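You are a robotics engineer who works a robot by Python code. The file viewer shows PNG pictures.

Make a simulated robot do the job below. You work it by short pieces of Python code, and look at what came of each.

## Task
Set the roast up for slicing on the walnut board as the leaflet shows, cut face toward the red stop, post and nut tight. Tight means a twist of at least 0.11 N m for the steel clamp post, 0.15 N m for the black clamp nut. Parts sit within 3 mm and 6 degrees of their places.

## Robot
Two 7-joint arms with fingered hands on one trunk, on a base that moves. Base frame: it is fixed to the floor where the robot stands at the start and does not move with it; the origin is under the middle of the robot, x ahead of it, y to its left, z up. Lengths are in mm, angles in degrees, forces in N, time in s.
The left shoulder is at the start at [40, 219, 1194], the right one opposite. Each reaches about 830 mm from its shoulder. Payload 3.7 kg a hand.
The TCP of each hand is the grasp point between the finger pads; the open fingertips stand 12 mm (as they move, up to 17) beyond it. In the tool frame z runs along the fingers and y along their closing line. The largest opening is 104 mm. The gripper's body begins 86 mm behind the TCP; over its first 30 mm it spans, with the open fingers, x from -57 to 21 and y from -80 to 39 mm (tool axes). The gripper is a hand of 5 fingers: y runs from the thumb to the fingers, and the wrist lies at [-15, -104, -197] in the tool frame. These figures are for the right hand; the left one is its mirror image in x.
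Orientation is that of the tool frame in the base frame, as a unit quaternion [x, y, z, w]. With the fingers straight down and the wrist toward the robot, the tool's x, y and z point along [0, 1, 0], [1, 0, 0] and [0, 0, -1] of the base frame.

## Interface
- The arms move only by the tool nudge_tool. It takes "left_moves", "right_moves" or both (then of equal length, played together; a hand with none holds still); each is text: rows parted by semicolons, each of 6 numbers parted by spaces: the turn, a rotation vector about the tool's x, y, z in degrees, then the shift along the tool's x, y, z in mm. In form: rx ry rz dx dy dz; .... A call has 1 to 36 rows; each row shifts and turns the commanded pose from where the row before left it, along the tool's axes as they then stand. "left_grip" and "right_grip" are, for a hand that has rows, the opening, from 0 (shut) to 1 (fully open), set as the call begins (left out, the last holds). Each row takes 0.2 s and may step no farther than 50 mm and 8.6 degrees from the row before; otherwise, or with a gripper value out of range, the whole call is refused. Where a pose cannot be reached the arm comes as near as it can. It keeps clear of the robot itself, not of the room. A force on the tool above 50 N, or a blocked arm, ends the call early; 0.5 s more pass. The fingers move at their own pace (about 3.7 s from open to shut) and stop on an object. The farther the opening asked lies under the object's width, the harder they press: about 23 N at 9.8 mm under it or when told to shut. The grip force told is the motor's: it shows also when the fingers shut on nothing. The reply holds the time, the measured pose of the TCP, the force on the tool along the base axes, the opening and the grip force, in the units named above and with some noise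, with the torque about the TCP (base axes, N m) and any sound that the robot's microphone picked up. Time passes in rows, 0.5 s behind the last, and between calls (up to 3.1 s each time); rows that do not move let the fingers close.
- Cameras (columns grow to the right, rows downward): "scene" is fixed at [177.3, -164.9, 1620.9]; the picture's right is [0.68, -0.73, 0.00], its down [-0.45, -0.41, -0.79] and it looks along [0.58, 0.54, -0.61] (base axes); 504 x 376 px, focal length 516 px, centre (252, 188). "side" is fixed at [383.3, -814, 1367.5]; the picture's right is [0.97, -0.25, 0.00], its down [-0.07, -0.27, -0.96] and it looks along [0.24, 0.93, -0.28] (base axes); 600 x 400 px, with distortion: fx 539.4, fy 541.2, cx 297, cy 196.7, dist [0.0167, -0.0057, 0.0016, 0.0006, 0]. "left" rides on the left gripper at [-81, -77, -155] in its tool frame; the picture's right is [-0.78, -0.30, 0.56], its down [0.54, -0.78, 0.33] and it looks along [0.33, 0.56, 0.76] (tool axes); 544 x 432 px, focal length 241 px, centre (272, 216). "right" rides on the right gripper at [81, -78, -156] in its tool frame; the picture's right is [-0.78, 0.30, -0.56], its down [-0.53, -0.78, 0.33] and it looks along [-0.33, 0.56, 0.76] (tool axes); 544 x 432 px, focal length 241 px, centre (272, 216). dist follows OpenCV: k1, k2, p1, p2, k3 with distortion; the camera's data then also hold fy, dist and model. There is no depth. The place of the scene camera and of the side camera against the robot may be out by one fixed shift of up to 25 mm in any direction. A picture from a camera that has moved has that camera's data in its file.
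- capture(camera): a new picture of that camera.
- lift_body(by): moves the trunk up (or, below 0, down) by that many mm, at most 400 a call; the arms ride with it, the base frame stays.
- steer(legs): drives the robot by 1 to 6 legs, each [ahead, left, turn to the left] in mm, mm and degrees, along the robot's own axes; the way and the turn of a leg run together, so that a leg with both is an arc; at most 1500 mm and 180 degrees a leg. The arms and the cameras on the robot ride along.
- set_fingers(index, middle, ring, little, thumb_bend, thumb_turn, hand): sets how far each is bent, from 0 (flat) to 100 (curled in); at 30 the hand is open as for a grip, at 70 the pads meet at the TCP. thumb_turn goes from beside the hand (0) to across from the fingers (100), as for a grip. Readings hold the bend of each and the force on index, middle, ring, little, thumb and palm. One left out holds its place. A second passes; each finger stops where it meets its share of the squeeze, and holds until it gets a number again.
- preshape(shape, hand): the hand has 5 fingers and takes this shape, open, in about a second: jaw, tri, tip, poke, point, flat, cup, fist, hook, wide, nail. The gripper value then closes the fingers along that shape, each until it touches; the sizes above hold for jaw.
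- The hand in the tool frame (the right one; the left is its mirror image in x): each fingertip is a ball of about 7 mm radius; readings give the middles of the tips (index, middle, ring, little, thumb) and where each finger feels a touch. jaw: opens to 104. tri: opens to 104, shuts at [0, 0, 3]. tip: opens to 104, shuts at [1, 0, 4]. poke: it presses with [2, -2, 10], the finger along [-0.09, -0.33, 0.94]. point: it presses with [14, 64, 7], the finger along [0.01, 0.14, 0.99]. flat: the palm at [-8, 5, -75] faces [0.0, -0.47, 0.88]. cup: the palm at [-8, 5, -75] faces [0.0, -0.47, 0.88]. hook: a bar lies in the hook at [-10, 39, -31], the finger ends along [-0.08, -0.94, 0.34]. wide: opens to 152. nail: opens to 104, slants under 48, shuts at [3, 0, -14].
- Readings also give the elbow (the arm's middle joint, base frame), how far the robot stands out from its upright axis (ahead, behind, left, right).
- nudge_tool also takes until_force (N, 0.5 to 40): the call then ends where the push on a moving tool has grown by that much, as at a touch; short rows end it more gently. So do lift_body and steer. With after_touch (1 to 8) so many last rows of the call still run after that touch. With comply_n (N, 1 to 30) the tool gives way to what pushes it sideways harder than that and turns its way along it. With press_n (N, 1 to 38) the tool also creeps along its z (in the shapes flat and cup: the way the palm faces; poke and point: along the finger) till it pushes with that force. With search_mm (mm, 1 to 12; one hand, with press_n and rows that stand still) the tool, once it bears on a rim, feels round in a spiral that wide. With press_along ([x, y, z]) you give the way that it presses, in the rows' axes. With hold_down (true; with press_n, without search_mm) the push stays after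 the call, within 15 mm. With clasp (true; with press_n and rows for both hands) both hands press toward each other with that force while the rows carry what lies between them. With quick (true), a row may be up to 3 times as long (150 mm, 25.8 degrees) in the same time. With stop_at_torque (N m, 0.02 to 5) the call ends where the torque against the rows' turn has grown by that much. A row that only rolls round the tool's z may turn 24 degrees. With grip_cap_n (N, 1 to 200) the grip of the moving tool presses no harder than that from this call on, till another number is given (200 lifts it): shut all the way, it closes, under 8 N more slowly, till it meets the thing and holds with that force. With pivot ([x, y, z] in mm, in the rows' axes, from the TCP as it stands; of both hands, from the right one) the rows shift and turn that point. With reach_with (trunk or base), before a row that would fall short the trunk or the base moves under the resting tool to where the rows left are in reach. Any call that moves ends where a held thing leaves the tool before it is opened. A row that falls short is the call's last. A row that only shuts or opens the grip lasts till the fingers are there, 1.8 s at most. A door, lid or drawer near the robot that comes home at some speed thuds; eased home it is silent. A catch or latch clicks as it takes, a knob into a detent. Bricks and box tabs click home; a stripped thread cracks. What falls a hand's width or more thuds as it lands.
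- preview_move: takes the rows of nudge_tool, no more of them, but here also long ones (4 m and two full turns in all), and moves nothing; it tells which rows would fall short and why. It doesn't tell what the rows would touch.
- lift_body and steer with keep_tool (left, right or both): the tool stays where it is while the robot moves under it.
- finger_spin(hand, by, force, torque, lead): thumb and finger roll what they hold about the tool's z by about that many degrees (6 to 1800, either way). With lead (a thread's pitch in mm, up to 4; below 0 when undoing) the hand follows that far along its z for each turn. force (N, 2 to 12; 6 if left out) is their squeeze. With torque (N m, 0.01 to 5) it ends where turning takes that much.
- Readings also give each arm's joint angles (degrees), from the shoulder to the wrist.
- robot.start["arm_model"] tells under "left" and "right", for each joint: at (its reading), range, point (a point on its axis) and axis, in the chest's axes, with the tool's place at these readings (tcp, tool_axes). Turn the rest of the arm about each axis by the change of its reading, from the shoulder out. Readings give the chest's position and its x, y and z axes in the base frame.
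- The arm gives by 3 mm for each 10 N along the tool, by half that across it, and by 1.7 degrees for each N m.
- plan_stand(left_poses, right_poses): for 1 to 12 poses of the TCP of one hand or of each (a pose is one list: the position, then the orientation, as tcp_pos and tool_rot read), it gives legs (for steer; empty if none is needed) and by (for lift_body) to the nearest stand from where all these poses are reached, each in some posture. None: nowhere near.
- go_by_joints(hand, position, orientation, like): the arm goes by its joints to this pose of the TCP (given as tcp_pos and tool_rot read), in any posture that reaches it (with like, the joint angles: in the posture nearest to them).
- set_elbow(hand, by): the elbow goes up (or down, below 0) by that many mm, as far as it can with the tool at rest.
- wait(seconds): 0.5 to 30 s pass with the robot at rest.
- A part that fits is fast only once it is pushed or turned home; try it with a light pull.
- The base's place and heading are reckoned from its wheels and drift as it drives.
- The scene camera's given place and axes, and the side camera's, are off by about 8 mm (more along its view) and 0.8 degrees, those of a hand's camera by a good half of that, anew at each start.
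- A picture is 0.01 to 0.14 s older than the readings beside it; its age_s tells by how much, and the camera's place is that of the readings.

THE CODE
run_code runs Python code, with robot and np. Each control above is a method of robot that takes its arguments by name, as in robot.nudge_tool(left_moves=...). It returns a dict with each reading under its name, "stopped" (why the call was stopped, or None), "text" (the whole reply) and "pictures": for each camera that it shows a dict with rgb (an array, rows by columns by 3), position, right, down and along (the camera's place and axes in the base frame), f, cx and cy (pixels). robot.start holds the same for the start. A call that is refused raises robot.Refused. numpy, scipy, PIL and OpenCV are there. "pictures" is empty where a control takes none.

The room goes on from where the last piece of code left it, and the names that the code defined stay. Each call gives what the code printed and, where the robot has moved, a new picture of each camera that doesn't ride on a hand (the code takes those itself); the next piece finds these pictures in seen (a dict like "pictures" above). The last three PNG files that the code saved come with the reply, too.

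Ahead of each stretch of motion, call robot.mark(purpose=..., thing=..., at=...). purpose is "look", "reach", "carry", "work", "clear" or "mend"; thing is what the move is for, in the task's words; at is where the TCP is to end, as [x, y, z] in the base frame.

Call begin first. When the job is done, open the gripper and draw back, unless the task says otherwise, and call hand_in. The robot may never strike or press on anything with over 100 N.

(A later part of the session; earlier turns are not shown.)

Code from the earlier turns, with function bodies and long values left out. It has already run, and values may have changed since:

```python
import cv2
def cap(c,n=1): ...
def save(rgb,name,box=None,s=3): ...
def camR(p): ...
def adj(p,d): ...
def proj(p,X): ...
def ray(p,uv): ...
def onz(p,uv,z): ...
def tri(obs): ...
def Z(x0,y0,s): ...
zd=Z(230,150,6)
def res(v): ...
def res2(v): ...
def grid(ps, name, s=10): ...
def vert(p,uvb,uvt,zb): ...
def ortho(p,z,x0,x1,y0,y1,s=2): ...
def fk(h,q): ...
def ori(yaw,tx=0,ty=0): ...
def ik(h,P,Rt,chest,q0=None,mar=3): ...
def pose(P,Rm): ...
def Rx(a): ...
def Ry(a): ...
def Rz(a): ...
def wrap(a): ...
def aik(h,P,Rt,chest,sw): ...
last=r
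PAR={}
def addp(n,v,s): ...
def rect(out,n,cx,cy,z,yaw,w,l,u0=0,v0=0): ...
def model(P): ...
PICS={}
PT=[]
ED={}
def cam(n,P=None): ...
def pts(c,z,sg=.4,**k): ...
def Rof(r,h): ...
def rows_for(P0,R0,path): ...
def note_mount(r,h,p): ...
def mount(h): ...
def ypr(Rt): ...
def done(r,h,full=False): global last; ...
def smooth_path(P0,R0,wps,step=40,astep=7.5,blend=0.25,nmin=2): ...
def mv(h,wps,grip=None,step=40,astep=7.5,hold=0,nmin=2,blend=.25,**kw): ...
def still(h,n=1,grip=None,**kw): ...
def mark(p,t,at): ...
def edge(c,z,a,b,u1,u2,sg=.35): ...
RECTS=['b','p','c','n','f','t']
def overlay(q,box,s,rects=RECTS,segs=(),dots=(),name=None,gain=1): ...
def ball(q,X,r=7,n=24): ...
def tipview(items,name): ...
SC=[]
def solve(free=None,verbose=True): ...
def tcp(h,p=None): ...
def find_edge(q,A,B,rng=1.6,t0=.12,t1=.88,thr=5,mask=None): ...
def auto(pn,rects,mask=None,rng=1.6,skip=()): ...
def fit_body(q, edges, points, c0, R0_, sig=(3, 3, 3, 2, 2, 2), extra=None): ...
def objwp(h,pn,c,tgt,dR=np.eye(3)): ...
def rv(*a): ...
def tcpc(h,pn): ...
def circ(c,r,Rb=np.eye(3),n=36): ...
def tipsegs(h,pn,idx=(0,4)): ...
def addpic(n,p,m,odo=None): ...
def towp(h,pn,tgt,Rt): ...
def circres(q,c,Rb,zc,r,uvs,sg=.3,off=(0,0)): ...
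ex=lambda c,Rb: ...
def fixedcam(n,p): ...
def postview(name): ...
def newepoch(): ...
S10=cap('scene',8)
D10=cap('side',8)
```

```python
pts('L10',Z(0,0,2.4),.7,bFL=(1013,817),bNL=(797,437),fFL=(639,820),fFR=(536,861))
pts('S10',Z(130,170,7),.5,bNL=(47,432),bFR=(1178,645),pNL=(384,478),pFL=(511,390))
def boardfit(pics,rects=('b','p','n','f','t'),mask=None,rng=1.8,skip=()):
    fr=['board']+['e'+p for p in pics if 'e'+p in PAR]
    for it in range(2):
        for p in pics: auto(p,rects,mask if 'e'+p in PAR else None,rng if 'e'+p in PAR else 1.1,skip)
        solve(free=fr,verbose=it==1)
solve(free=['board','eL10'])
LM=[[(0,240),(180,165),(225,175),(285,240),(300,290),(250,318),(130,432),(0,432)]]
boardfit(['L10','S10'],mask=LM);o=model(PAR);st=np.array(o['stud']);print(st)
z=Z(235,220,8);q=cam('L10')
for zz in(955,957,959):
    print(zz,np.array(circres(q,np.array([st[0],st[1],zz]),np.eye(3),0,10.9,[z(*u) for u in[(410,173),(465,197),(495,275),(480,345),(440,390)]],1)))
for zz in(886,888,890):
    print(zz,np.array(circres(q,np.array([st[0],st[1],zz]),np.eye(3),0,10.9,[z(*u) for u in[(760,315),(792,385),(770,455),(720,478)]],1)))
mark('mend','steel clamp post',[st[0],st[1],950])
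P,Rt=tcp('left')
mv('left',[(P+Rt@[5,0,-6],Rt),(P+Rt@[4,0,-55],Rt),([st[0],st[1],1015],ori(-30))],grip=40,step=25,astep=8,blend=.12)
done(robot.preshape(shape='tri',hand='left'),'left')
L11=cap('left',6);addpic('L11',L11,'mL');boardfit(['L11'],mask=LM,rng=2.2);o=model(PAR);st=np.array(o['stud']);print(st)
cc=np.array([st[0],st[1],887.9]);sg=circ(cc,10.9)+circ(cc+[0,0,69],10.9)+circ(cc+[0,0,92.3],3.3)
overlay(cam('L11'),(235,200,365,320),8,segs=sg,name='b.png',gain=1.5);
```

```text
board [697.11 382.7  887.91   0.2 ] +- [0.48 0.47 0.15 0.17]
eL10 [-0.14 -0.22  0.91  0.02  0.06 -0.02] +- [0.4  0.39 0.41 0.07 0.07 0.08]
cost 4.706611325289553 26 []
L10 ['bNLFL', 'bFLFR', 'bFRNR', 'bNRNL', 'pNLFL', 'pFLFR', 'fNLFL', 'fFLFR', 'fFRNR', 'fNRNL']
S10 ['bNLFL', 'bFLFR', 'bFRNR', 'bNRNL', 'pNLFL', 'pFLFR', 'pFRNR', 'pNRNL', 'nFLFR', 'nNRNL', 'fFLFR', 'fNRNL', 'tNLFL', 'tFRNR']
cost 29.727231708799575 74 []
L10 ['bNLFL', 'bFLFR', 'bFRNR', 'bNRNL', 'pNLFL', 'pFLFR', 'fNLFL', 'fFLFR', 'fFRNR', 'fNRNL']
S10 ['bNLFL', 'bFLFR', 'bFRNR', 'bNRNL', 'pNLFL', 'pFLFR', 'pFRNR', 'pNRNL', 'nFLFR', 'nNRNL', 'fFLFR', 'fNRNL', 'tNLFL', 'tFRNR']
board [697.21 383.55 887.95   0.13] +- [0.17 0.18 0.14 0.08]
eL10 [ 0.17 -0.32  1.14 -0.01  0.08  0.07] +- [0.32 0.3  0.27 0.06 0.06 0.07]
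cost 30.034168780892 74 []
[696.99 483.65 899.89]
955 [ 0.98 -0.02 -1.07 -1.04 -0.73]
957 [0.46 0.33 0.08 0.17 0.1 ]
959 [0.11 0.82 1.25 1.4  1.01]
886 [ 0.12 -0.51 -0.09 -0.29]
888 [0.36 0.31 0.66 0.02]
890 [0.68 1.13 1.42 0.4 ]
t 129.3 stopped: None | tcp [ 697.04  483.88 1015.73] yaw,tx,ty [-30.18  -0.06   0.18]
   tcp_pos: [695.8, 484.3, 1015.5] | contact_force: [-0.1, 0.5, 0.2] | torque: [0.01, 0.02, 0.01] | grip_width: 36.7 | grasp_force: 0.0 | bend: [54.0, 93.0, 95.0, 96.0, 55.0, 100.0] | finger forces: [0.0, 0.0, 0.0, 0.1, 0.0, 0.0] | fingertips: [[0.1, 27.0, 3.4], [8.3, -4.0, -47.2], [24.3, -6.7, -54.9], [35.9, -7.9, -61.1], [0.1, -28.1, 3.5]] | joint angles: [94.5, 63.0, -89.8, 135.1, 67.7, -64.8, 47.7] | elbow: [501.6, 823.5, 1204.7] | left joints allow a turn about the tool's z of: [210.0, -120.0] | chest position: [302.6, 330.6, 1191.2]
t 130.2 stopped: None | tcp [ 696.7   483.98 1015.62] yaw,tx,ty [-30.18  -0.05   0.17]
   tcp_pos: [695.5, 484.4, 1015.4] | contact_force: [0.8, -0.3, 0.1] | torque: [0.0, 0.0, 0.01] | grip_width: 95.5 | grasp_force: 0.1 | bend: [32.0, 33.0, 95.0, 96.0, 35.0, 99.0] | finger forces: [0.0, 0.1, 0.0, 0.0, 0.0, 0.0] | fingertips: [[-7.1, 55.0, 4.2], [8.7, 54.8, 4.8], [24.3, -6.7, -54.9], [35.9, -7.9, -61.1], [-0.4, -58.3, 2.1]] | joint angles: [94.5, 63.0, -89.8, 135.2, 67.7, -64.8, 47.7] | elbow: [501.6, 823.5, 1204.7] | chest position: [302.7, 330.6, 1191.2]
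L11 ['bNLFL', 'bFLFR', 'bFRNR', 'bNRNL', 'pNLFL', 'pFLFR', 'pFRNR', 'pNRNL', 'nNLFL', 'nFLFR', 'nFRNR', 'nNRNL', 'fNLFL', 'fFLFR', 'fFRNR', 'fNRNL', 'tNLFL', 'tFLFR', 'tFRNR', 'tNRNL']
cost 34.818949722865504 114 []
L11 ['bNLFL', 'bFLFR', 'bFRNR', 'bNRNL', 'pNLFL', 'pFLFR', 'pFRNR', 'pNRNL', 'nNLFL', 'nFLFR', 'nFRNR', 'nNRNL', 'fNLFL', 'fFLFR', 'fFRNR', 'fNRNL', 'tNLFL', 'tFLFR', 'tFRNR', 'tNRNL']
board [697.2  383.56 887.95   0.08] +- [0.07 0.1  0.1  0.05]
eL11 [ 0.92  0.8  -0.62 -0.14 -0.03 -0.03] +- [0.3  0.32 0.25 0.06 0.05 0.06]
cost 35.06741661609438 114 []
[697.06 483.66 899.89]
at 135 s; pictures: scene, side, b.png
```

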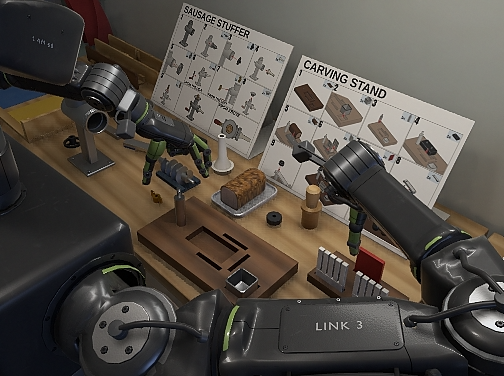

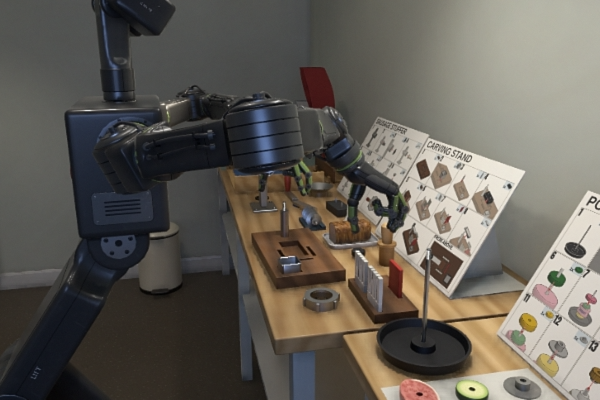

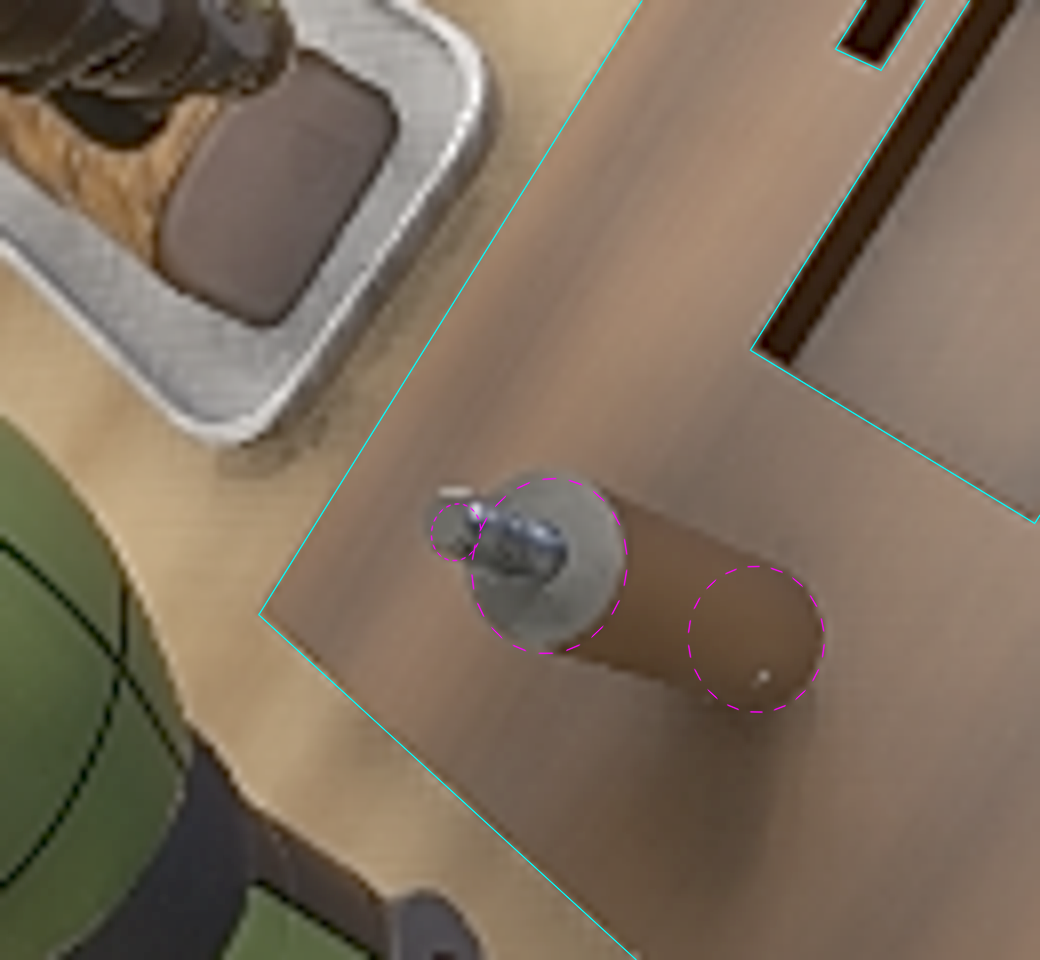

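```python
mv('left',[towp('left','L11',[st[0]+.5,st[1]-.2,950],ori(-30))],grip=38,step=10)
still('left',1,grip=0,grip_cap_n=22)
L12=cap('left',4);addpic('L12',L12,'mL');newepoch();boardfit(['L12'],mask=LM,rng=2.2);print(tcpc('left','L12')[0],model(PAR)['stud'])
overlay(cam('L12'),(225,210,345,320),8,segs=sg,name='b.png',gain=1.5);
```

```text
t 140.0 stopped: None | tcp [696.64 484.36 949.34] yaw,tx,ty [-30.38  -0.01   0.09]
   tcp_pos: [696.5, 484.4, 949.4] | contact_force: [-0.5, -0.1, 0.4] | torque: [-0.01, 0.0, -0.02] | grip_width: 38.3 | grasp_force: 0.2 | bend: [56.0, 56.0, 95.0, 96.0, 55.0, 100.0] | finger forces: [0.0, 0.0, 0.0, 0.0, 0.0, 0.0] | fingertips: [[-7.7, 26.3, 3.5], [9.0, 24.9, 3.9], [24.3, -6.7, -54.9], [35.9, -7.9, -61.1], [-0.3, -27.5, 3.3]] | joint angles: [86.5, 62.4, -96.3, 134.5, 53.9, -58.7, 51.5] | elbow: [507.4, 819.1, 1177.5] | left joints allow a turn about the tool's z of: [220.0, -110.0] | chest position: [302.7, 330.6, 1190.8]
t 141.7 stopped: None | tcp [697.43 484.57 949.67] yaw,tx,ty [-30.24   0.07   0.07]
   tcp_pos: [697.6, 484.8, 948.7] | contact_force: [1.6, 0.7, -0.1] | mean force: [0.16, 0.29, 0.21] | torque: [0.01, -0.03, 0.06] | grip_width: 12.5 | grasp_force: 22.2 | bend: [65.0, 66.0, 99.0, 99.0, 64.0, 100.0] | finger forces: [9.8, 10.2, 0.0, 0.1, 19.8, 0.0] | fingertips: [[-10.3, 13.3, 4.2], [8.8, 12.0, 3.9], [24.6, -6.8, -61.0], [35.2, -8.1, -66.1], [-1.8, -14.5, 1.9]] | touch: [[-6.3, 8.8, 4.3], [5.8, 9.0, 5.9], -, -, [0.0, -11.6, 3.1]] | joint angles: [86.4, 62.6, -96.3, 134.4, 53.8, -58.6, 51.5] | elbow: [504.2, 818.3, 1179.5] | left joints allow a turn about the tool's z of: [220.0, -110.0] | chest position: [302.8, 330.7, 1190.8]
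L12 ['bNLFL', 'bFLFR', 'bNRNL', 'pNLFL', 'pFLFR', 'pFRNR', 'pNRNL', 'nNLFL', 'nFLFR', 'nFRNR', 'nNRNL', 'fNLFL', 'fFLFR', 'fFRNR', 'fNRNL', 'tNLFL', 'tFLFR', 'tFRNR', 'tNRNL']
cost 5.249599980286481 48 []
L12 ['bNLFL', 'bFLFR', 'bNRNL', 'pNLFL', 'pFLFR', 'pFRNR', 'pNRNL', 'nNLFL', 'nFLFR', 'nFRNR', 'nNRNL', 'fNLFL', 'fFLFR', 'fFRNR', 'fNRNL', 'tNLFL', 'tFLFR', 'tFRNR', 'tNRNL']
board [697.47 383.87 887.96  -0.14] +- [0.54 0.58 0.14 0.11]
eL12 [ 0.34  0.25  0.96 -0.08 -0.02 -0.04] +- [0.4  0.43 0.35 0.07 0.07 0.08]
cost 5.274749708296165 48 []
[697.44 484.64 949.61] (np.float64(697.7223957457314), np.float64(483.9713636546747), np.float64(899.896215669574))
at 142 s; pictures: scene, side, b.png
```

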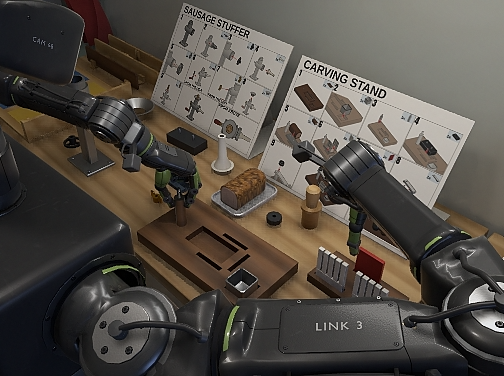

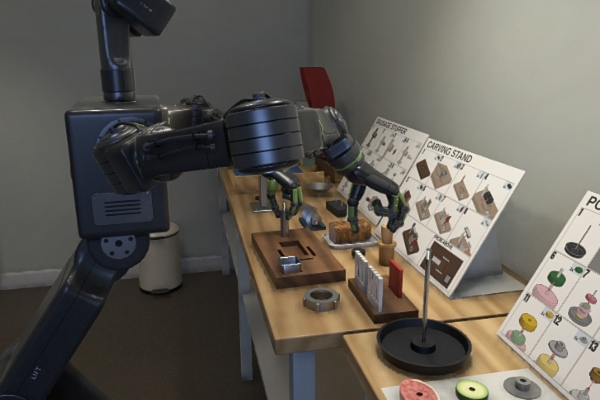

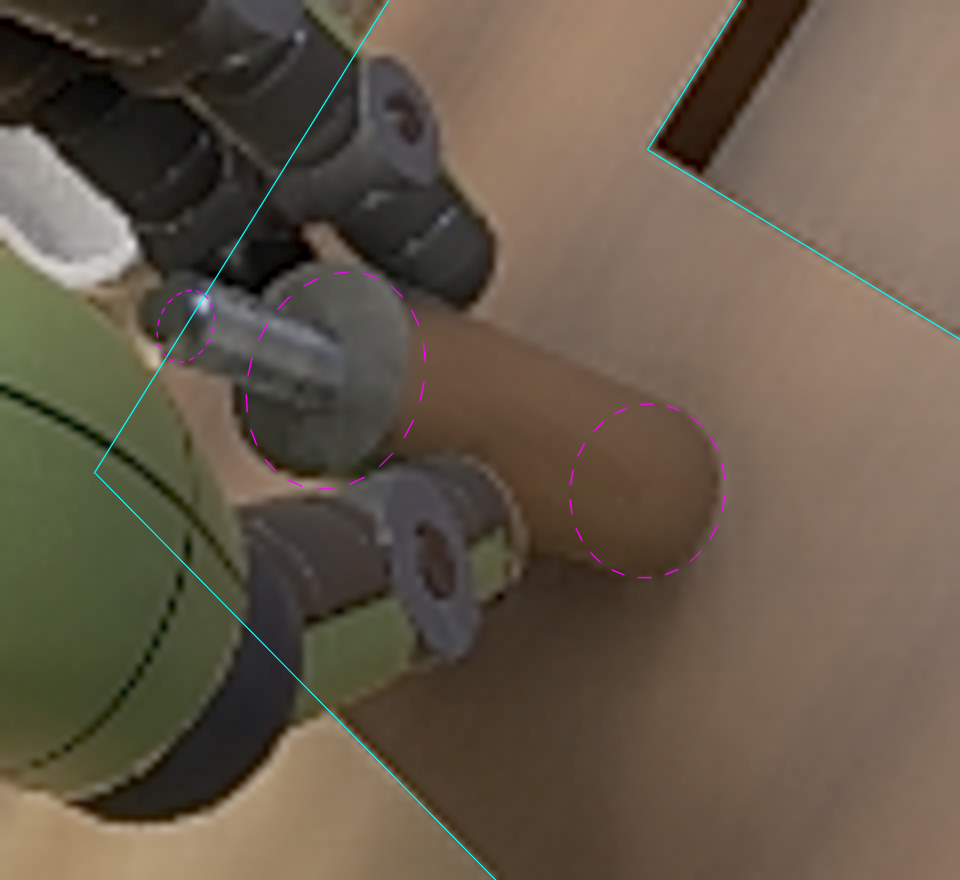

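```python
mark('work','steel clamp post',[697.4,484.3,949.5])
done(robot.nudge_tool(left_moves='; '.join(['0 0 2.5 0 0 0']*16),stop_at_torque=0.13,pivot=[-0.4,-0.3,0]),'left')
done(robot.wait(seconds=0.5),'left')
L13=cap('left',4);addpic('L13',L13,'mL');newepoch();boardfit(['L13'],mask=LM,rng=2.5);print(tcpc('left','L13')[0],model(PAR)['stud'])
overlay(cam('L13'),(0,0,544,432),2.4,segs=sg,name='b.png',gain=1.3);
```

```text
t 144.6 stopped: stopped in row 8 (left hand): the torque grew by the amount asked; the commanded pose is now the measured one | tcp [698.49 484.38 949.63] yaw,tx,ty [-46.87   0.13   0.19]
   tcp_pos: [698.9, 484.2, 949.6] | contact_force: [-1.3, 1.9, 0.2] | torque: [0.02, -0.11, 0.16] | grip_width: 11.1 | grasp_force: 21.9 | bend: [65.0, 67.0, 100.0, 100.0, 63.0, 100.0] | finger forces: [10.8, 16.7, 0.1, 0.0, 21.2, 0.0] | fingertips: [[-10.3, 13.3, 4.2], [9.1, 11.1, 4.3], [24.8, -4.1, -66.1], [36.5, -6.1, -70.3], [-3.3, -15.3, 3.7]] | touch: [[-7.4, 9.8, 4.1], [4.6, 8.4, 7.7], -, -, [-3.0, -10.7, 2.8]] | joint angles: [87.7, 64.5, -97.0, 129.3, 68.7, -49.2, 24.5] | elbow: [496.0, 826.5, 1180.6] | left joints allow a turn about the tool's z of: [200.0, -130.0] | chest position: [302.4, 330.9, 1190.8] | stopped in row 8 (left hand): the torque grew by the amount asked; the commanded pose is now the measured one
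t 145.1 stopped: None | tcp [698.58 484.39 949.67] yaw,tx,ty [-46.87   0.14   0.18]
   tcp_pos: [699.0, 484.2, 949.6] | contact_force: [-1.5, 1.5, 0.5] | mean force: [-1.15, 1.51, 0.1] | torque: [0.0, -0.11, 0.13] | grip_width: 11.1 | grasp_force: 21.8 | bend: [65.0, 67.0, 100.0, 100.0, 63.0, 100.0] | finger forces: [10.7, 16.4, 0.0, 0.0, 21.2, 0.0] | fingertips: [[-10.3, 13.3, 4.2], [9.1, 11.1, 4.3], [24.8, -4.1, -66.1], [36.5, -6.1, -70.3], [-3.3, -15.3, 3.7]] | touch: [[-6.7, 11.2, 4.2], [5.6, 7.1, 8.1], -, -, [-3.6, -10.2, 2.9]] | joint angles: [87.7, 64.5, -97.0, 129.3, 68.8, -49.1, 24.4] | elbow: [496.0, 826.5, 1180.6] | chest position: [302.4, 331.0, 1190.8]
L13 ['bNLFL', 'bFLFR', 'bNRNL', 'pNLFL', 'pFLFR', 'pFRNR', 'pNRNL', 'nNLFL', 'nFLFR', 'nFRNR', 'nNRNL', 'fNLFL', 'fFLFR', 'fFRNR', 'fNRNL', 'tNLFL', 'tFLFR', 'tFRNR', 'tNRNL']
cost 4.3701276305716235 48 []
L13 ['bNLFL', 'bFLFR', 'bFRNR', 'bNRNL', 'pNLFL', 'pFLFR', 'pFRNR', 'pNRNL', 'nNLFL', 'nFLFR', 'nFRNR', 'nNRNL', 'fNLFL', 'fFLFR', 'fFRNR', 'fNRNL', 'tNLFL', 'tFLFR', 'tFRNR', 'tNRNL']
board [697.34 382.5  887.92  -0.05] +- [0.55 0.56 0.14 0.11]
eL13 [-0.44 -0.53  0.1  -0.05  0.03 -0.05] +- [0.4  0.43 0.36 0.07 0.07 0.07]
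cost 7.546342078062344 50 []
[698.49 484.31 949.98] (np.float64(697.4277737363453), np.float64(482.60171890560684), np.float64(899.8546855173068))
at 145 s; pictures: scene, side, b.png
```

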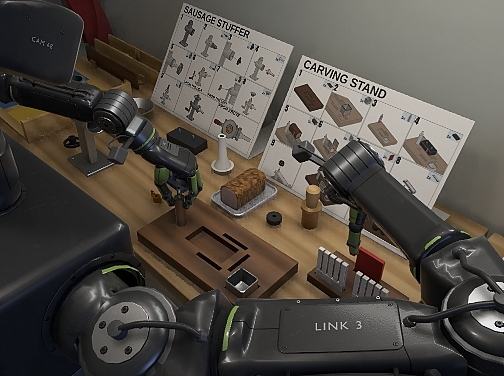

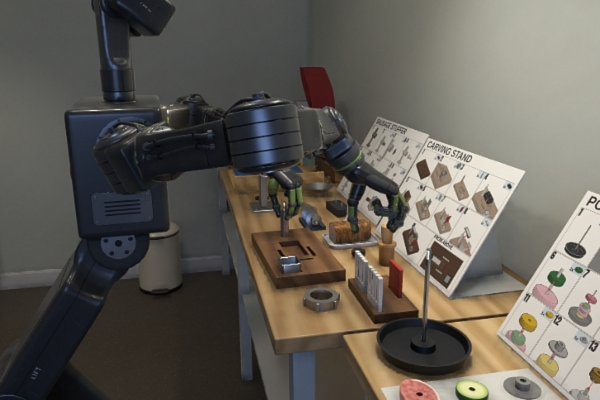

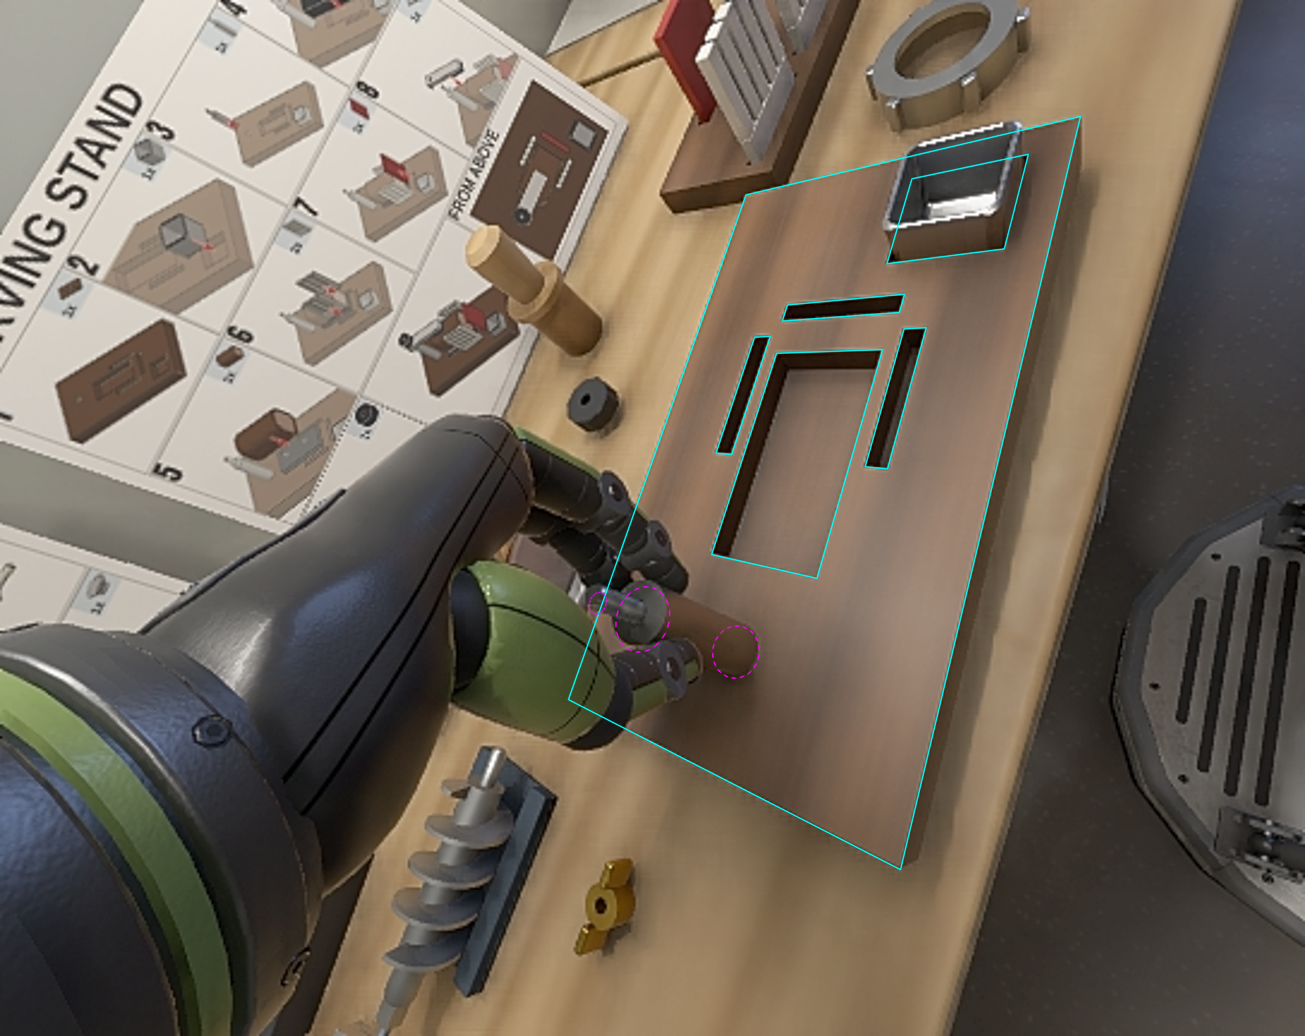

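```python
def torq(h,n=4):
    global last;v=[]
    for i in range(n):
        last=robot.wait(seconds=0.5);v.append(last[h+'_torque'])
    print(np.array(v)[:,2],np.mean(v,0),last[h+'_mean force']);return np.mean(v,0)
torq('left',4)
o=model(PAR);print(PAR['block'],PAR['bkdim'],o['p'],PAR['zt'])
```

```text
[0.16 0.17 0.15 0.16] [-0.01 -0.07  0.16] [-1.98, 0.76, -0.08]
[935.5  730.15  23.76   2.48] [ 49.14 103.76  24.62  16.36] (np.float64(697.3503707080882), np.float64(392.4510149266257), np.float64(887.9158970830581)) [859.96]
at 147 s; pictures: scene, side
```

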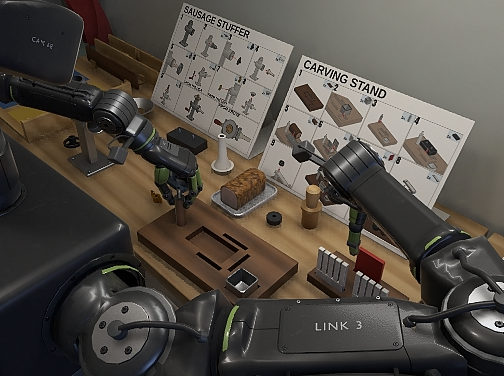

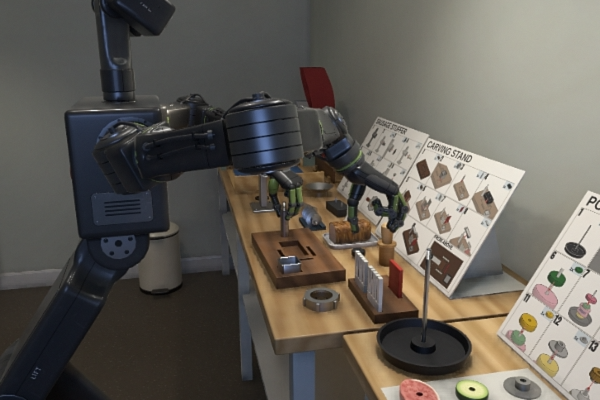

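```python
def mv(h,wps,grip=None,step=40,astep=7.5,hold=0,pre=0,nmin=2,blend=.25,**kw):
    P0,R0_=tcp(h);path=[(P0,R0_)]*pre+smooth_path(P0,R0_,wps,step,astep,blend,nmin);path+=[path[-1]]*hold
    a={h+'_moves':rows_for(P0,R0_,path)}
    if grip is not None:a[h+'_grip']=float(grip)/104
    return done(robot.nudge_tool(**a,**kw),h)
ST1=tri([(cam('S'),np.array([73.8,79.5])),(cam('D'),np.array([604,318])/2.3),(cam('L1'),np.array([494,827])/2.4)]);ST2=tri([(cam('S'),np.array([97,122])),(cam('D'),zd(214,105))]);print(ST1,ST2)
ST1=ST1[0];ST2=ST2[0];an=np.linspace(0,2*np.pi,24)
STP=np.array([ST1+[28*np.cos(a),28*np.sin(a),-d] for a in an for d in(0,20,40,60)]+[ST2+[28*np.cos(a)+d*.05,d,28*np.sin(a)] for a in an for d in(0,30,60,90,120)])
def segd(A,B,X):
    t=np.clip((X-A)@(B-A)/((B-A)@(B-A)),0,1);return np.linalg.norm(X-A-t[:,None]*(B-A),axis=1).min()
def clear(q,ch,X=None):
    X=STP if X is None else X;p,Rm,pp,_=fk('left',q);pp=pp+ch
    return np.array([segd(pp[1],pp[3],X),segd(pp[3],pp[4],X),segd(pp[4],pp[5],X),segd(pp[5],p+ch+Rm@[15,-20,-85],X)]),pp[3]
bx,by,bh,byaw=PAR['block'];ch=np.array(last['chest position'])
for zz in(950,881):
  for ty in(0,8):
    for sw in(80,95,110,130):
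        for q,m in aik('left',[bx,by,zz],ori(byaw,0,ty),ch,sw):
            if q[5]<0 and q[0]>0:print(zz,ty,sw,q.round(),round(m),clear(q,ch))
```

```text
(array([ 716.29,  846.54, 1088.6 ]), array([-0.23, -0.46, -0.26,  0.36,  0.14, -0.14])) (array([ 708.81,  767.97, 1012.41]), array([-0.01,  0.01,  0.01, -0.01]))
950 0 80 [ 74.  53. -71.  68.  68. -56.  19.] 59 (array([164.9 ,  88.52,  73.14, 141.04]), array([ 541.61,  789.39, 1142.24]))
950 0 95 [ 88.  54. -95.  68.  78. -48.  22.] 52 (array([179.11, 107.39,  88.14, 141.08]), array([ 544.09,  792.2 , 1182.14]))
950 0 110 [ 100.   52. -118.   68.   89.  -39.   24.] 29 (array([199.39, 131.18, 104.01, 141.13]), array([ 550.31,  785.28, 1221.13]))
950 0 130 [ 112.   45. -144.   68.  108.  -28.   20.] 3 (array([231.08, 164.4 , 121.9 , 141.2 ]), array([ 563.64,  761.83, 1267.12]))
950 8 80 [ 74.  51. -72.  71.  58. -60.  23.] 55 (array([160.84,  91.62,  83.15, 159.88]), array([ 547.47,  784.15, 1141.1 ]))
950 8 95 [ 88.  52. -95.  71.  67. -52.  28.] 52 (array([175.83, 110.39,  98.59, 159.91]), array([ 550.25,  786.96, 1182.79]))
950 8 110 [ 101.   50. -118.   71.   77.  -44.   32.] 29 (array([198.35, 135.43, 116.47, 159.96]), array([ 556.42,  779.42, 1223.53]))
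950 8 130 [ 113.   43. -143.   71.   91.  -32.   34.] 4 (array([234.04, 171.17, 137.5 , 160.03]), array([ 569.15,  754.26, 1271.58]))
881 0 80 [ 65.  50. -68.  64.  64. -50.  18.] 62 (array([160.21,  75.95,  48.86, 114.36]), array([ 541.63,  779.74, 1108.06]))
881 0 95 [ 77.  52. -90.  64.  74. -42.  22.] 57 (array([161.3 ,  77.72,  53.82, 114.4 ]), array([ 548.4 ,  784.12, 1144.87]))
881 0 110 [  89.   50. -113.   64.   84.  -34.   25.] 34 (array([170.54,  90.9 ,  63.85, 114.46]), array([ 558.58,  779.31, 1180.84]))
881 0 130 [ 101.   44. -139.   64.  102.  -23.   24.] 8 (array([192.31, 117.15,  82.2 , 114.52]), array([ 576.22,  759.27, 1223.27]))
881 8 80 [ 66.  49. -69.  67.  53. -53.  24.] 62 (array([157.24,  78.27,  52.23, 124.79]), array([ 546.64,  774.84, 1106.83]))
881 8 95 [ 78.  50. -91.  67.  62. -46.  30.] 56 (array([158.24,  82.5 ,  69.11, 124.83]), array([ 554.09,  779.12, 1145.49]))
881 8 110 [  90.   49. -113.   67.   70.  -38.   35.] 34 (array([169.27,  96.35,  79.64, 124.88]), array([ 564.62,  773.57, 1183.26]))
881 8 130 [ 102.   42. -139.   67.   82.  -27.   40.] 8 (array([194.85, 125.61, 100.32, 124.95]), array([ 582.22,  751.64, 1227.82]))
at 147 s; pictures: none, as the robot has not moved
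```

```python
Rk=ori(byaw,0,12);P,Rt=tcp('left')
print(robot.preview_move(left_moves=rows_for(P,Rt,[(P+[0,0,70],Rt),([bx,by-4,945],Rk),([bx,by-4,880],Rk),([860,650,1030],Rk),([697,388,1030],ori(0,0,12)),([697,388,900],ori(0,0,12))]))['text'])
mark('clear','steel clamp post',P+[0,0,65])
still('left',2,grip=68)
mark('reach','black spiked block',[bx,by-4,880])
mv('left',[(P+[0,0,80],ori(-42)),([bx-25,by-30,1035],Rk),([bx,by-4,935],Rk)],step=36)
print(clear(last['left_joint angles'],np.array(last['chest position'])))
L14=cap('left',6);addpic('L14',L14,'mL');newepoch()
addp('block',PAR['block'],[5,5,.4,2]);addp('bkdim',PAR['bkdim'],[.5,.6,.8,.8]);addp('arm',PAR['arm'],[3,3,1,2,1.5]);addp('adim',PAR['adim'],[.8,1,.8])
overlay(cam('L14'),(0,0,544,432),2.4,['bk','bk_','arm'],name='b.png',gain=1.3);
```

```text
every row is in reach
left fingertips at the last pose, as now bent (base frame): [[710.0, 381.0, 895.0], [708.0, 399.0, 898.0], [693.0, 400.0, 970.0], [691.0, 410.0, 978.0], [682.0, 390.0, 898.0]]
t 149.0 stopped: None | tcp [698.49 483.88 950.25] yaw,tx,ty [-47.09   0.22   0.07]
   tcp_pos: [698.8, 483.8, 949.9] | contact_force: [0.3, -0.2, 0.6] | mean force: [-0.39, 0.14, 0.01] | torque: [0.0, 0.01, -0.01] | grip_width: 69.4 | grasp_force: 0.0 | bend: [44.0, 44.0, 95.0, 96.0, 44.0, 99.0] | finger forces: [0.0, 0.1, 0.0, 0.0, 0.0, 0.0] | fingertips: [[-9.0, 40.8, 4.2], [9.2, 41.0, 4.0], [24.2, -6.8, -56.0], [36.5, -7.9, -62.0], [-0.8, -42.4, 2.5]] | joint angles: [87.8, 64.5, -97.0, 129.2, 69.2, -49.1, 24.0] | elbow: [496.0, 826.5, 1180.6] | left joints allow a turn about the tool's z of: [200.0, -130.0] | chest position: [302.7, 330.7, 1190.8]
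t 152.5 stopped: None | tcp [934.83 727.5  935.37] yaw,tx,ty [ 2.59 -0.15 12.14]
   tcp_pos: [934.7, 727.7, 935.0] | contact_force: [0.0, -0.5, -0.1] | torque: [-0.02, 0.01, 0.0] | grip_width: 69.4 | grasp_force: 0.0 | bend: [44.0, 44.0, 95.0, 96.0, 44.0, 99.0] | finger forces: [0.0, 0.0, 0.0, 0.0, 0.0, 0.0] | fingertips: [[-9.0, 40.8, 4.2], [9.2, 41.0, 4.0], [24.8, -7.4, -54.9], [36.5, -7.9, -62.0], [-0.8, -42.4, 2.5]] | joint angles: [86.8, 51.9, -96.1, 73.9, 60.3, -53.5, 32.8] | elbow: [553.0, 786.0, 1176.8] | left joints allow a turn about the tool's z of: [60.0, -100.0] | chest position: [305.0, 330.6, 1192.0]
(array([171.38, 108.03,  99.25, 157.78]), array([ 554.42,  785.08, 1179.67]))
at 152 s; pictures: scene, side, b.png
```

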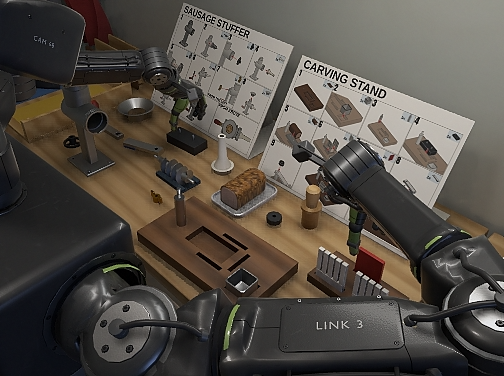

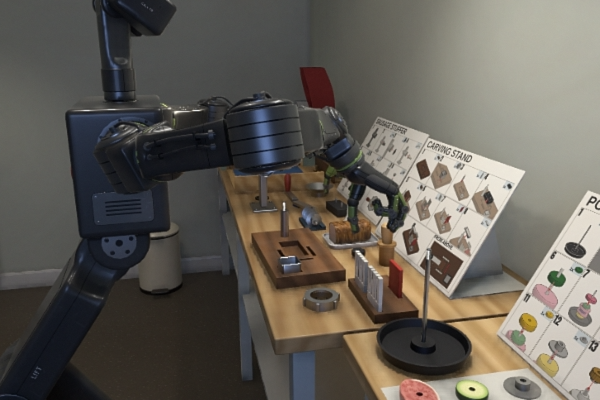

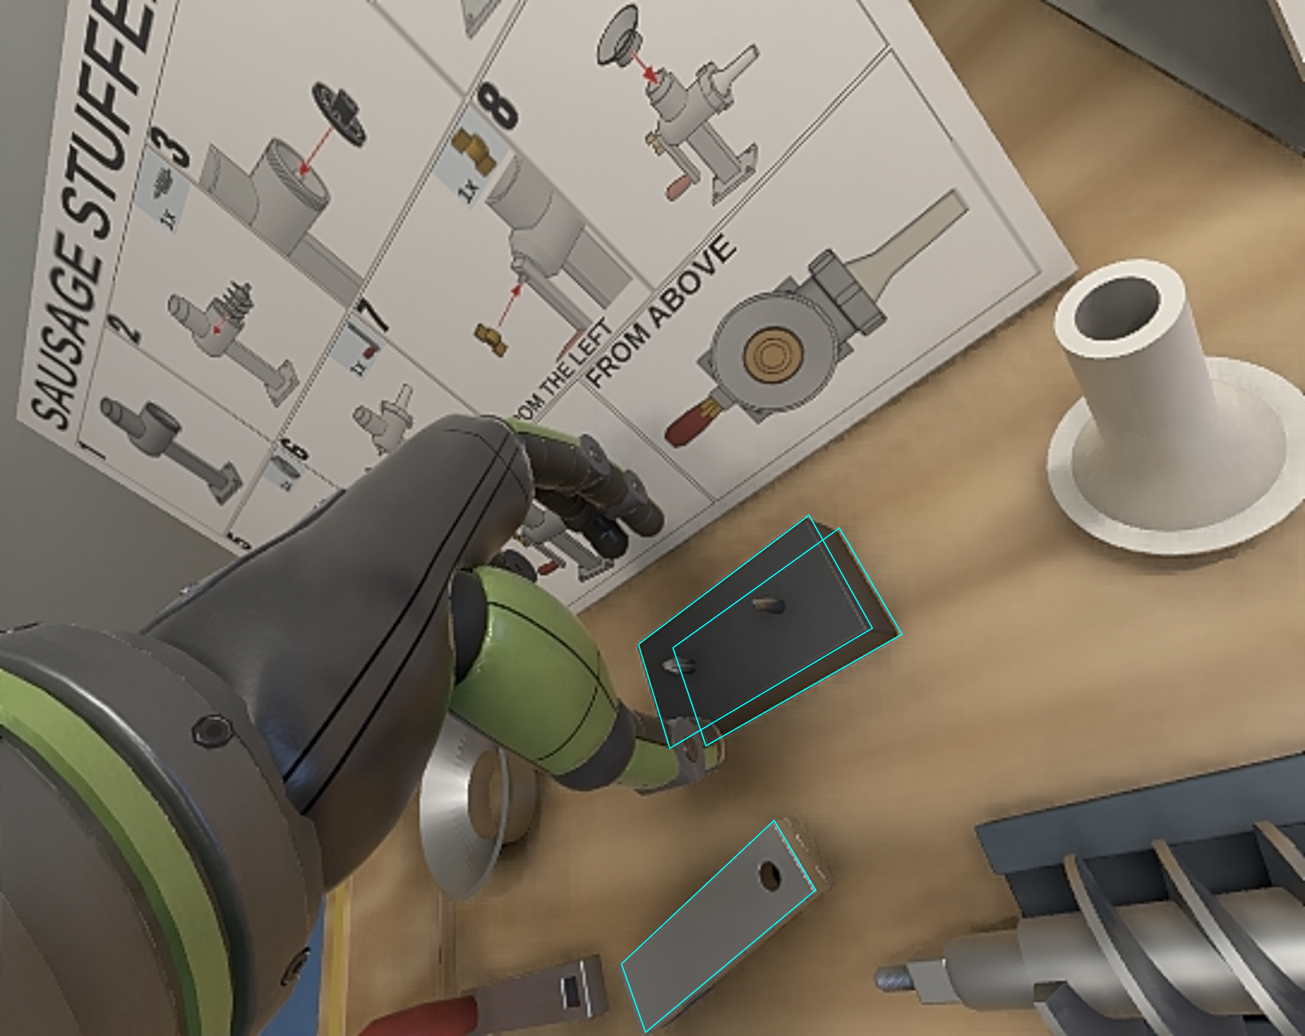

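```python
auto('L14',['bk','bk_','arm'],LM,2,skip=['bk_NLFL','bk_FLFR']);pts('L14',Z(0,0,2.4),.5,hole=(770,876))
solve(free=['block','eL14','arm','adim','bkdim'])
bx,by,bh,byaw=PAR['block'];Rk=ori(byaw,0,12)
mv('left',[towp('left','L14',[bx+.3,by-3,880],Rk)],step=14)
print(clear(last['left_joint angles'],np.array(last['chest position'])))
still('left',1,grip=30,grip_cap_n=16)
L15=cap('left',4);addpic('L15',L15,'mL')
overlay(cam('L15'),(200,150,420,350),5,['bk','bk_','arm'],name='b.png',gain=1.6);
grid([(L14['rgb'],(250,330,360,432))],'a.png',9)
```

```text
L14 ['bkFLFR', 'bkFRNR', 'bkNRNL', 'bk_FRNR', 'bk_NRNL', 'armNLFL', 'armFLFR', 'armFRNR', 'armNRNL']
block [935.22 731.26  24.29   2.54] +- [0.61 0.65 0.31 0.26]
bkdim [ 49.03 103.75  24.62  16.36] +- [0.27 0.6  0.8  0.8 ]
arm [842.2  798.85  12.43  17.22  -0.97] +- [0.6  1.07 0.92 0.29 0.9 ]
adim [ 25.68 109.25  41.26] +- [0.28 0.8  0.53]
eL14 [ 0.33  0.26  0.37  0.01 -0.    0.06] +- [0.43 0.44 0.44 0.08 0.08 0.08]
cost 5.830422913600704 42 []
t 154.4 stopped: None | tcp [936.75 726.87 880.8 ] yaw,tx,ty [ 2.53 -0.13 12.14]
   tcp_pos: [936.5, 726.6, 880.9] | contact_force: [0.2, 0.5, 0.9] | torque: [-0.03, -0.01, -0.06] | grip_width: 69.4 | grasp_force: 0.1 | bend: [44.0, 44.0, 95.0, 96.0, 44.0, 99.0] | finger forces: [0.1, 0.1, 0.0, 0.0, 0.0, 0.0] | fingertips: [[-9.0, 40.8, 4.2], [9.2, 41.0, 4.0], [24.8, -7.4, -54.9], [36.5, -7.9, -62.0], [-0.8, -42.4, 2.5]] | joint angles: [81.7, 49.8, -98.4, 70.2, 57.3, -47.0, 36.2] | elbow: [560.4, 777.8, 1156.6] | left joints allow a turn about the tool's z of: [60.0, -90.0] | chest position: [304.8, 330.5, 1191.5]
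(array([158.78,  88.84,  78.95, 132.79]), array([ 560.43,  777.17, 1158.45]))
t 155.7 stopped: None | tcp [936.62 726.53 881.22] yaw,tx,ty [ 2.44  0.08 11.86]
   tcp_pos: [936.8, 726.7, 881.0] | contact_force: [1.0, 0.1, 0.3] | mean force: [-0.01, -0.04, 0.36] | torque: [0.01, -0.02, 0.02] | grip_width: 43.5 | grasp_force: 15.2 | bend: [54.0, 54.0, 98.0, 99.0, 54.0, 100.0] | finger forces: [7.0, 8.2, 0.1, 0.0, 15.2, 0.0] | fingertips: [[-9.1, 28.4, 4.1], [9.0, 28.0, 3.4], [25.0, -6.7, -60.0], [36.4, -6.5, -66.4], [0.0, -31.2, 2.4]] | touch: [[-9.2, 23.7, 3.5], [8.6, 24.6, 3.3], -, -, [-0.1, -26.2, 3.0]] | joint angles: [81.7, 49.7, -98.3, 69.9, 57.9, -47.1, 35.5] | elbow: [558.9, 779.3, 1157.0] | left joints allow a turn about the tool's z of: [60.0, -90.0] | chest position: [304.9, 330.6, 1191.5]
at 156 s; pictures: scene, side, b.png, a.png
```

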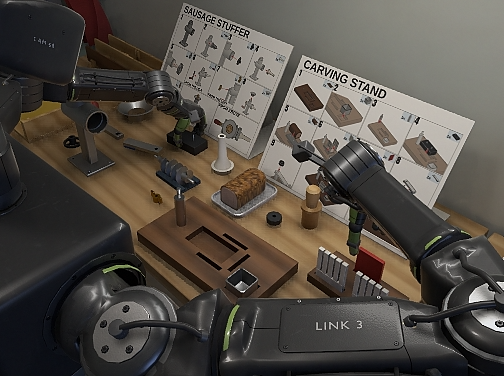

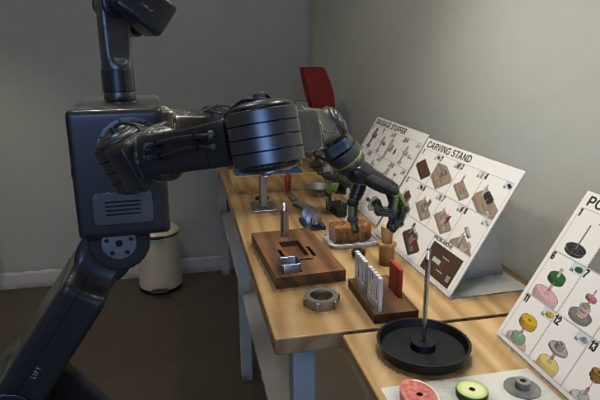

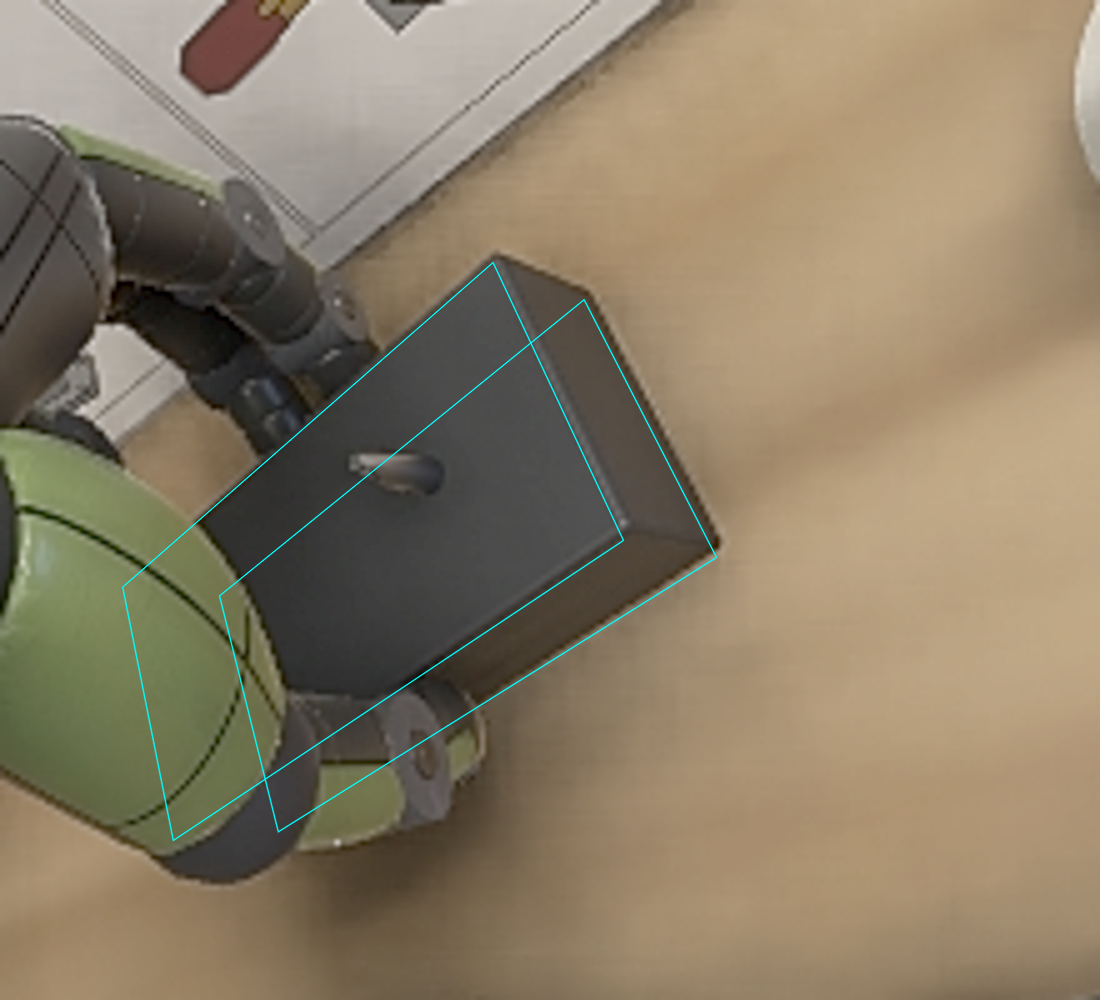

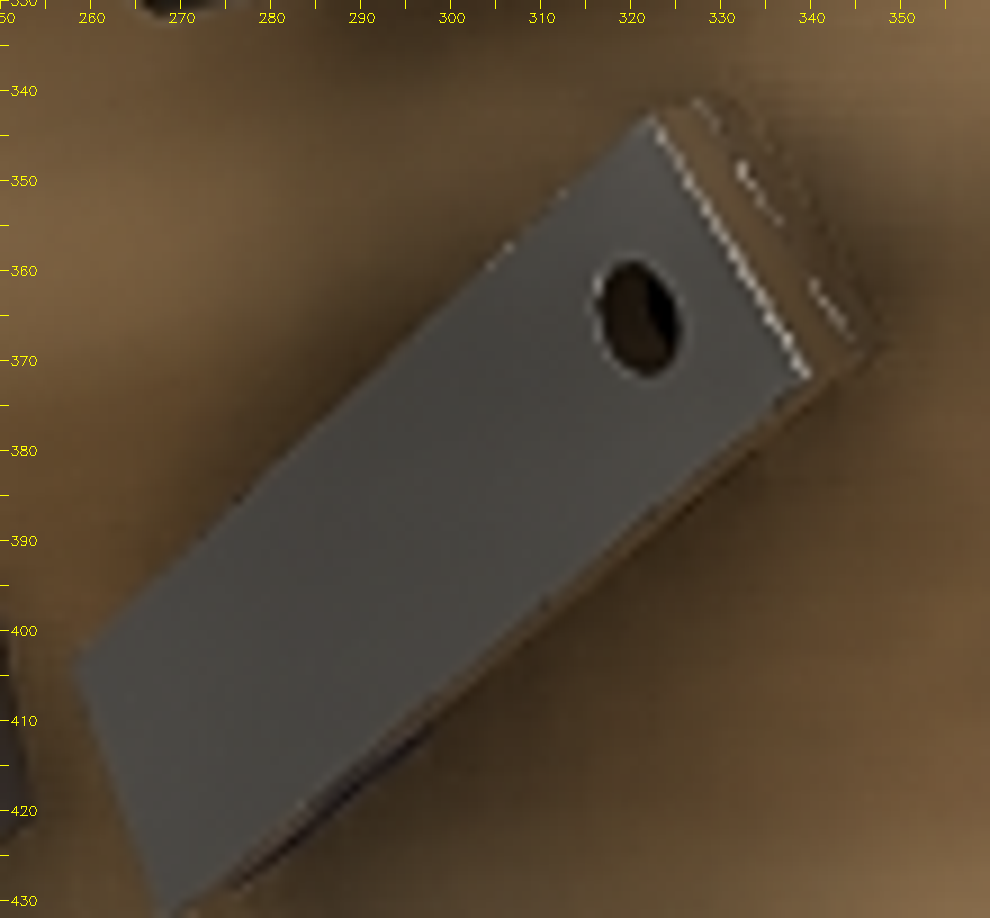

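```python
o=model(PAR);pk=np.array(o['p']);Pc,Rc_=tcpc('left','L15');P,Rt=tcp('left')
cb=np.array([bx+.8,by-.3,PAR['zt'][0]]);inh=(Rc_.T@(cb-Pc),Rc_.T@Rz(np.radians(byaw)))
Rn=Rz(np.radians(PAR['board'][3]))@inh[1].T;tg=pk+[0,0,10]-Rn@inh[0]
mark('carry','black spiked block',tg-[0,0,20])
mv('left',[(P+[0,0,145],Rt),([tg[0]+12,tg[1],1035],Rn),(tg,Rn)],step=36,blend=.2)
L16=cap('left',6);addpic('L16',L16,'mL');newepoch()
def boxsegs(c,Rb,w,l,z0,z1):
    cs=[(-1,1),(1,1),(1,-1),(-1,-1)];out=[]
    for zz in(z0,z1):
        ps=[c+Rb@[a*w/2,b*l/2,zz] for a,b in cs];out+=[(ps[i],ps[(i+1)%4]) for i in range(4)]
    return out
def hullmask(q,segs,grow=4):
    uv=proj(q,[s[0] for s in segs]);uv=np.vstack([uv+d for d in np.array([(1,0),(0,1),(-1,0),(0,-1)])*grow]);return cv2.convexHull(np.float32(uv))[:,0]
Pc,Rc_=tcpc('left','L16');c=Pc+Rc_@inh[0];Rb=Rc_@inh[1]
boardfit(['L16'],rects=('b','p','n','f','t'),mask=LM+[hullmask(cam('L16'),boxsegs(c,Rb,49,104,0,24))],rng=2.5)
Pc,Rc_=tcpc('left','L16');c=Pc+Rc_@inh[0];Rb=Rc_@inh[1]
overlay(cam('L16'),(220,160,400,330),6,segs=boxsegs(c,Rb,49,104,0,24),name='b.png',gain=1.6);
overlay(cam('L16'),(220,160,400,330),6,[],name='c.png',gain=1.8);
```

```text
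t 160.2 stopped: None | tcp [697.07 386.99 918.44] yaw,tx,ty [ 0.01  0.25 11.91]
   tcp_pos: [697.2, 385.8, 918.7] | contact_force: [-0.2, 0.0, -0.7] | torque: [0.0, 0.0, -0.02] | grip_width: 43.4 | grasp_force: 16.3 | bend: [54.0, 54.0, 100.0, 100.0, 55.0, 100.0] | finger forces: [6.8, 8.9, 0.1, 0.1, 15.7, 0.0] | fingertips: [[-9.1, 28.4, 4.1], [9.0, 28.0, 3.4], [25.6, -4.4, -64.9], [37.1, -6.5, -70.0], [0.7, -31.1, 2.5]] | touch: [[-9.7, 22.8, 3.8], [9.1, 23.7, 4.4], -, -, [0.9, -25.5, 3.0]] | joint angles: [89.4, 20.9, -105.0, 124.6, 47.8, -98.1, 102.1] | elbow: [644.9, 642.2, 1180.2] | left joints allow a turn about the tool's z of: [250.0, -80.0] | chest position: [305.2, 327.6, 1189.8]
L16 ['bNLFL', 'bFLFR', 'bNRNL', 'pFRNR', 'pNRNL', 'nNLFL', 'nFLFR', 'nFRNR', 'nNRNL', 'fFLFR', 'fFRNR', 'fNRNL', 'tNLFL', 'tFLFR', 'tFRNR', 'tNRNL']
cost 5.365780693257196 42 []
L16 ['bNLFL', 'bFLFR', 'bFRNR', 'bNRNL', 'pNRNL', 'nNLFL', 'nFLFR', 'nFRNR', 'nNRNL', 'fFLFR', 'fFRNR', 'fNRNL', 'tNLFL', 'tFLFR', 'tFRNR', 'tNRNL']
board [697.54 383.5  887.95  -0.07] +- [0.53 0.5  0.14 0.1 ]
eL16 [ 0.83 -0.73 -0.49  0.07  0.04 -0.03] +- [0.35 0.44 0.36 0.07 0.06 0.07]
cost 5.637682968329592 44 []
at 160 s; pictures: scene, side, b.png, c.png
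```

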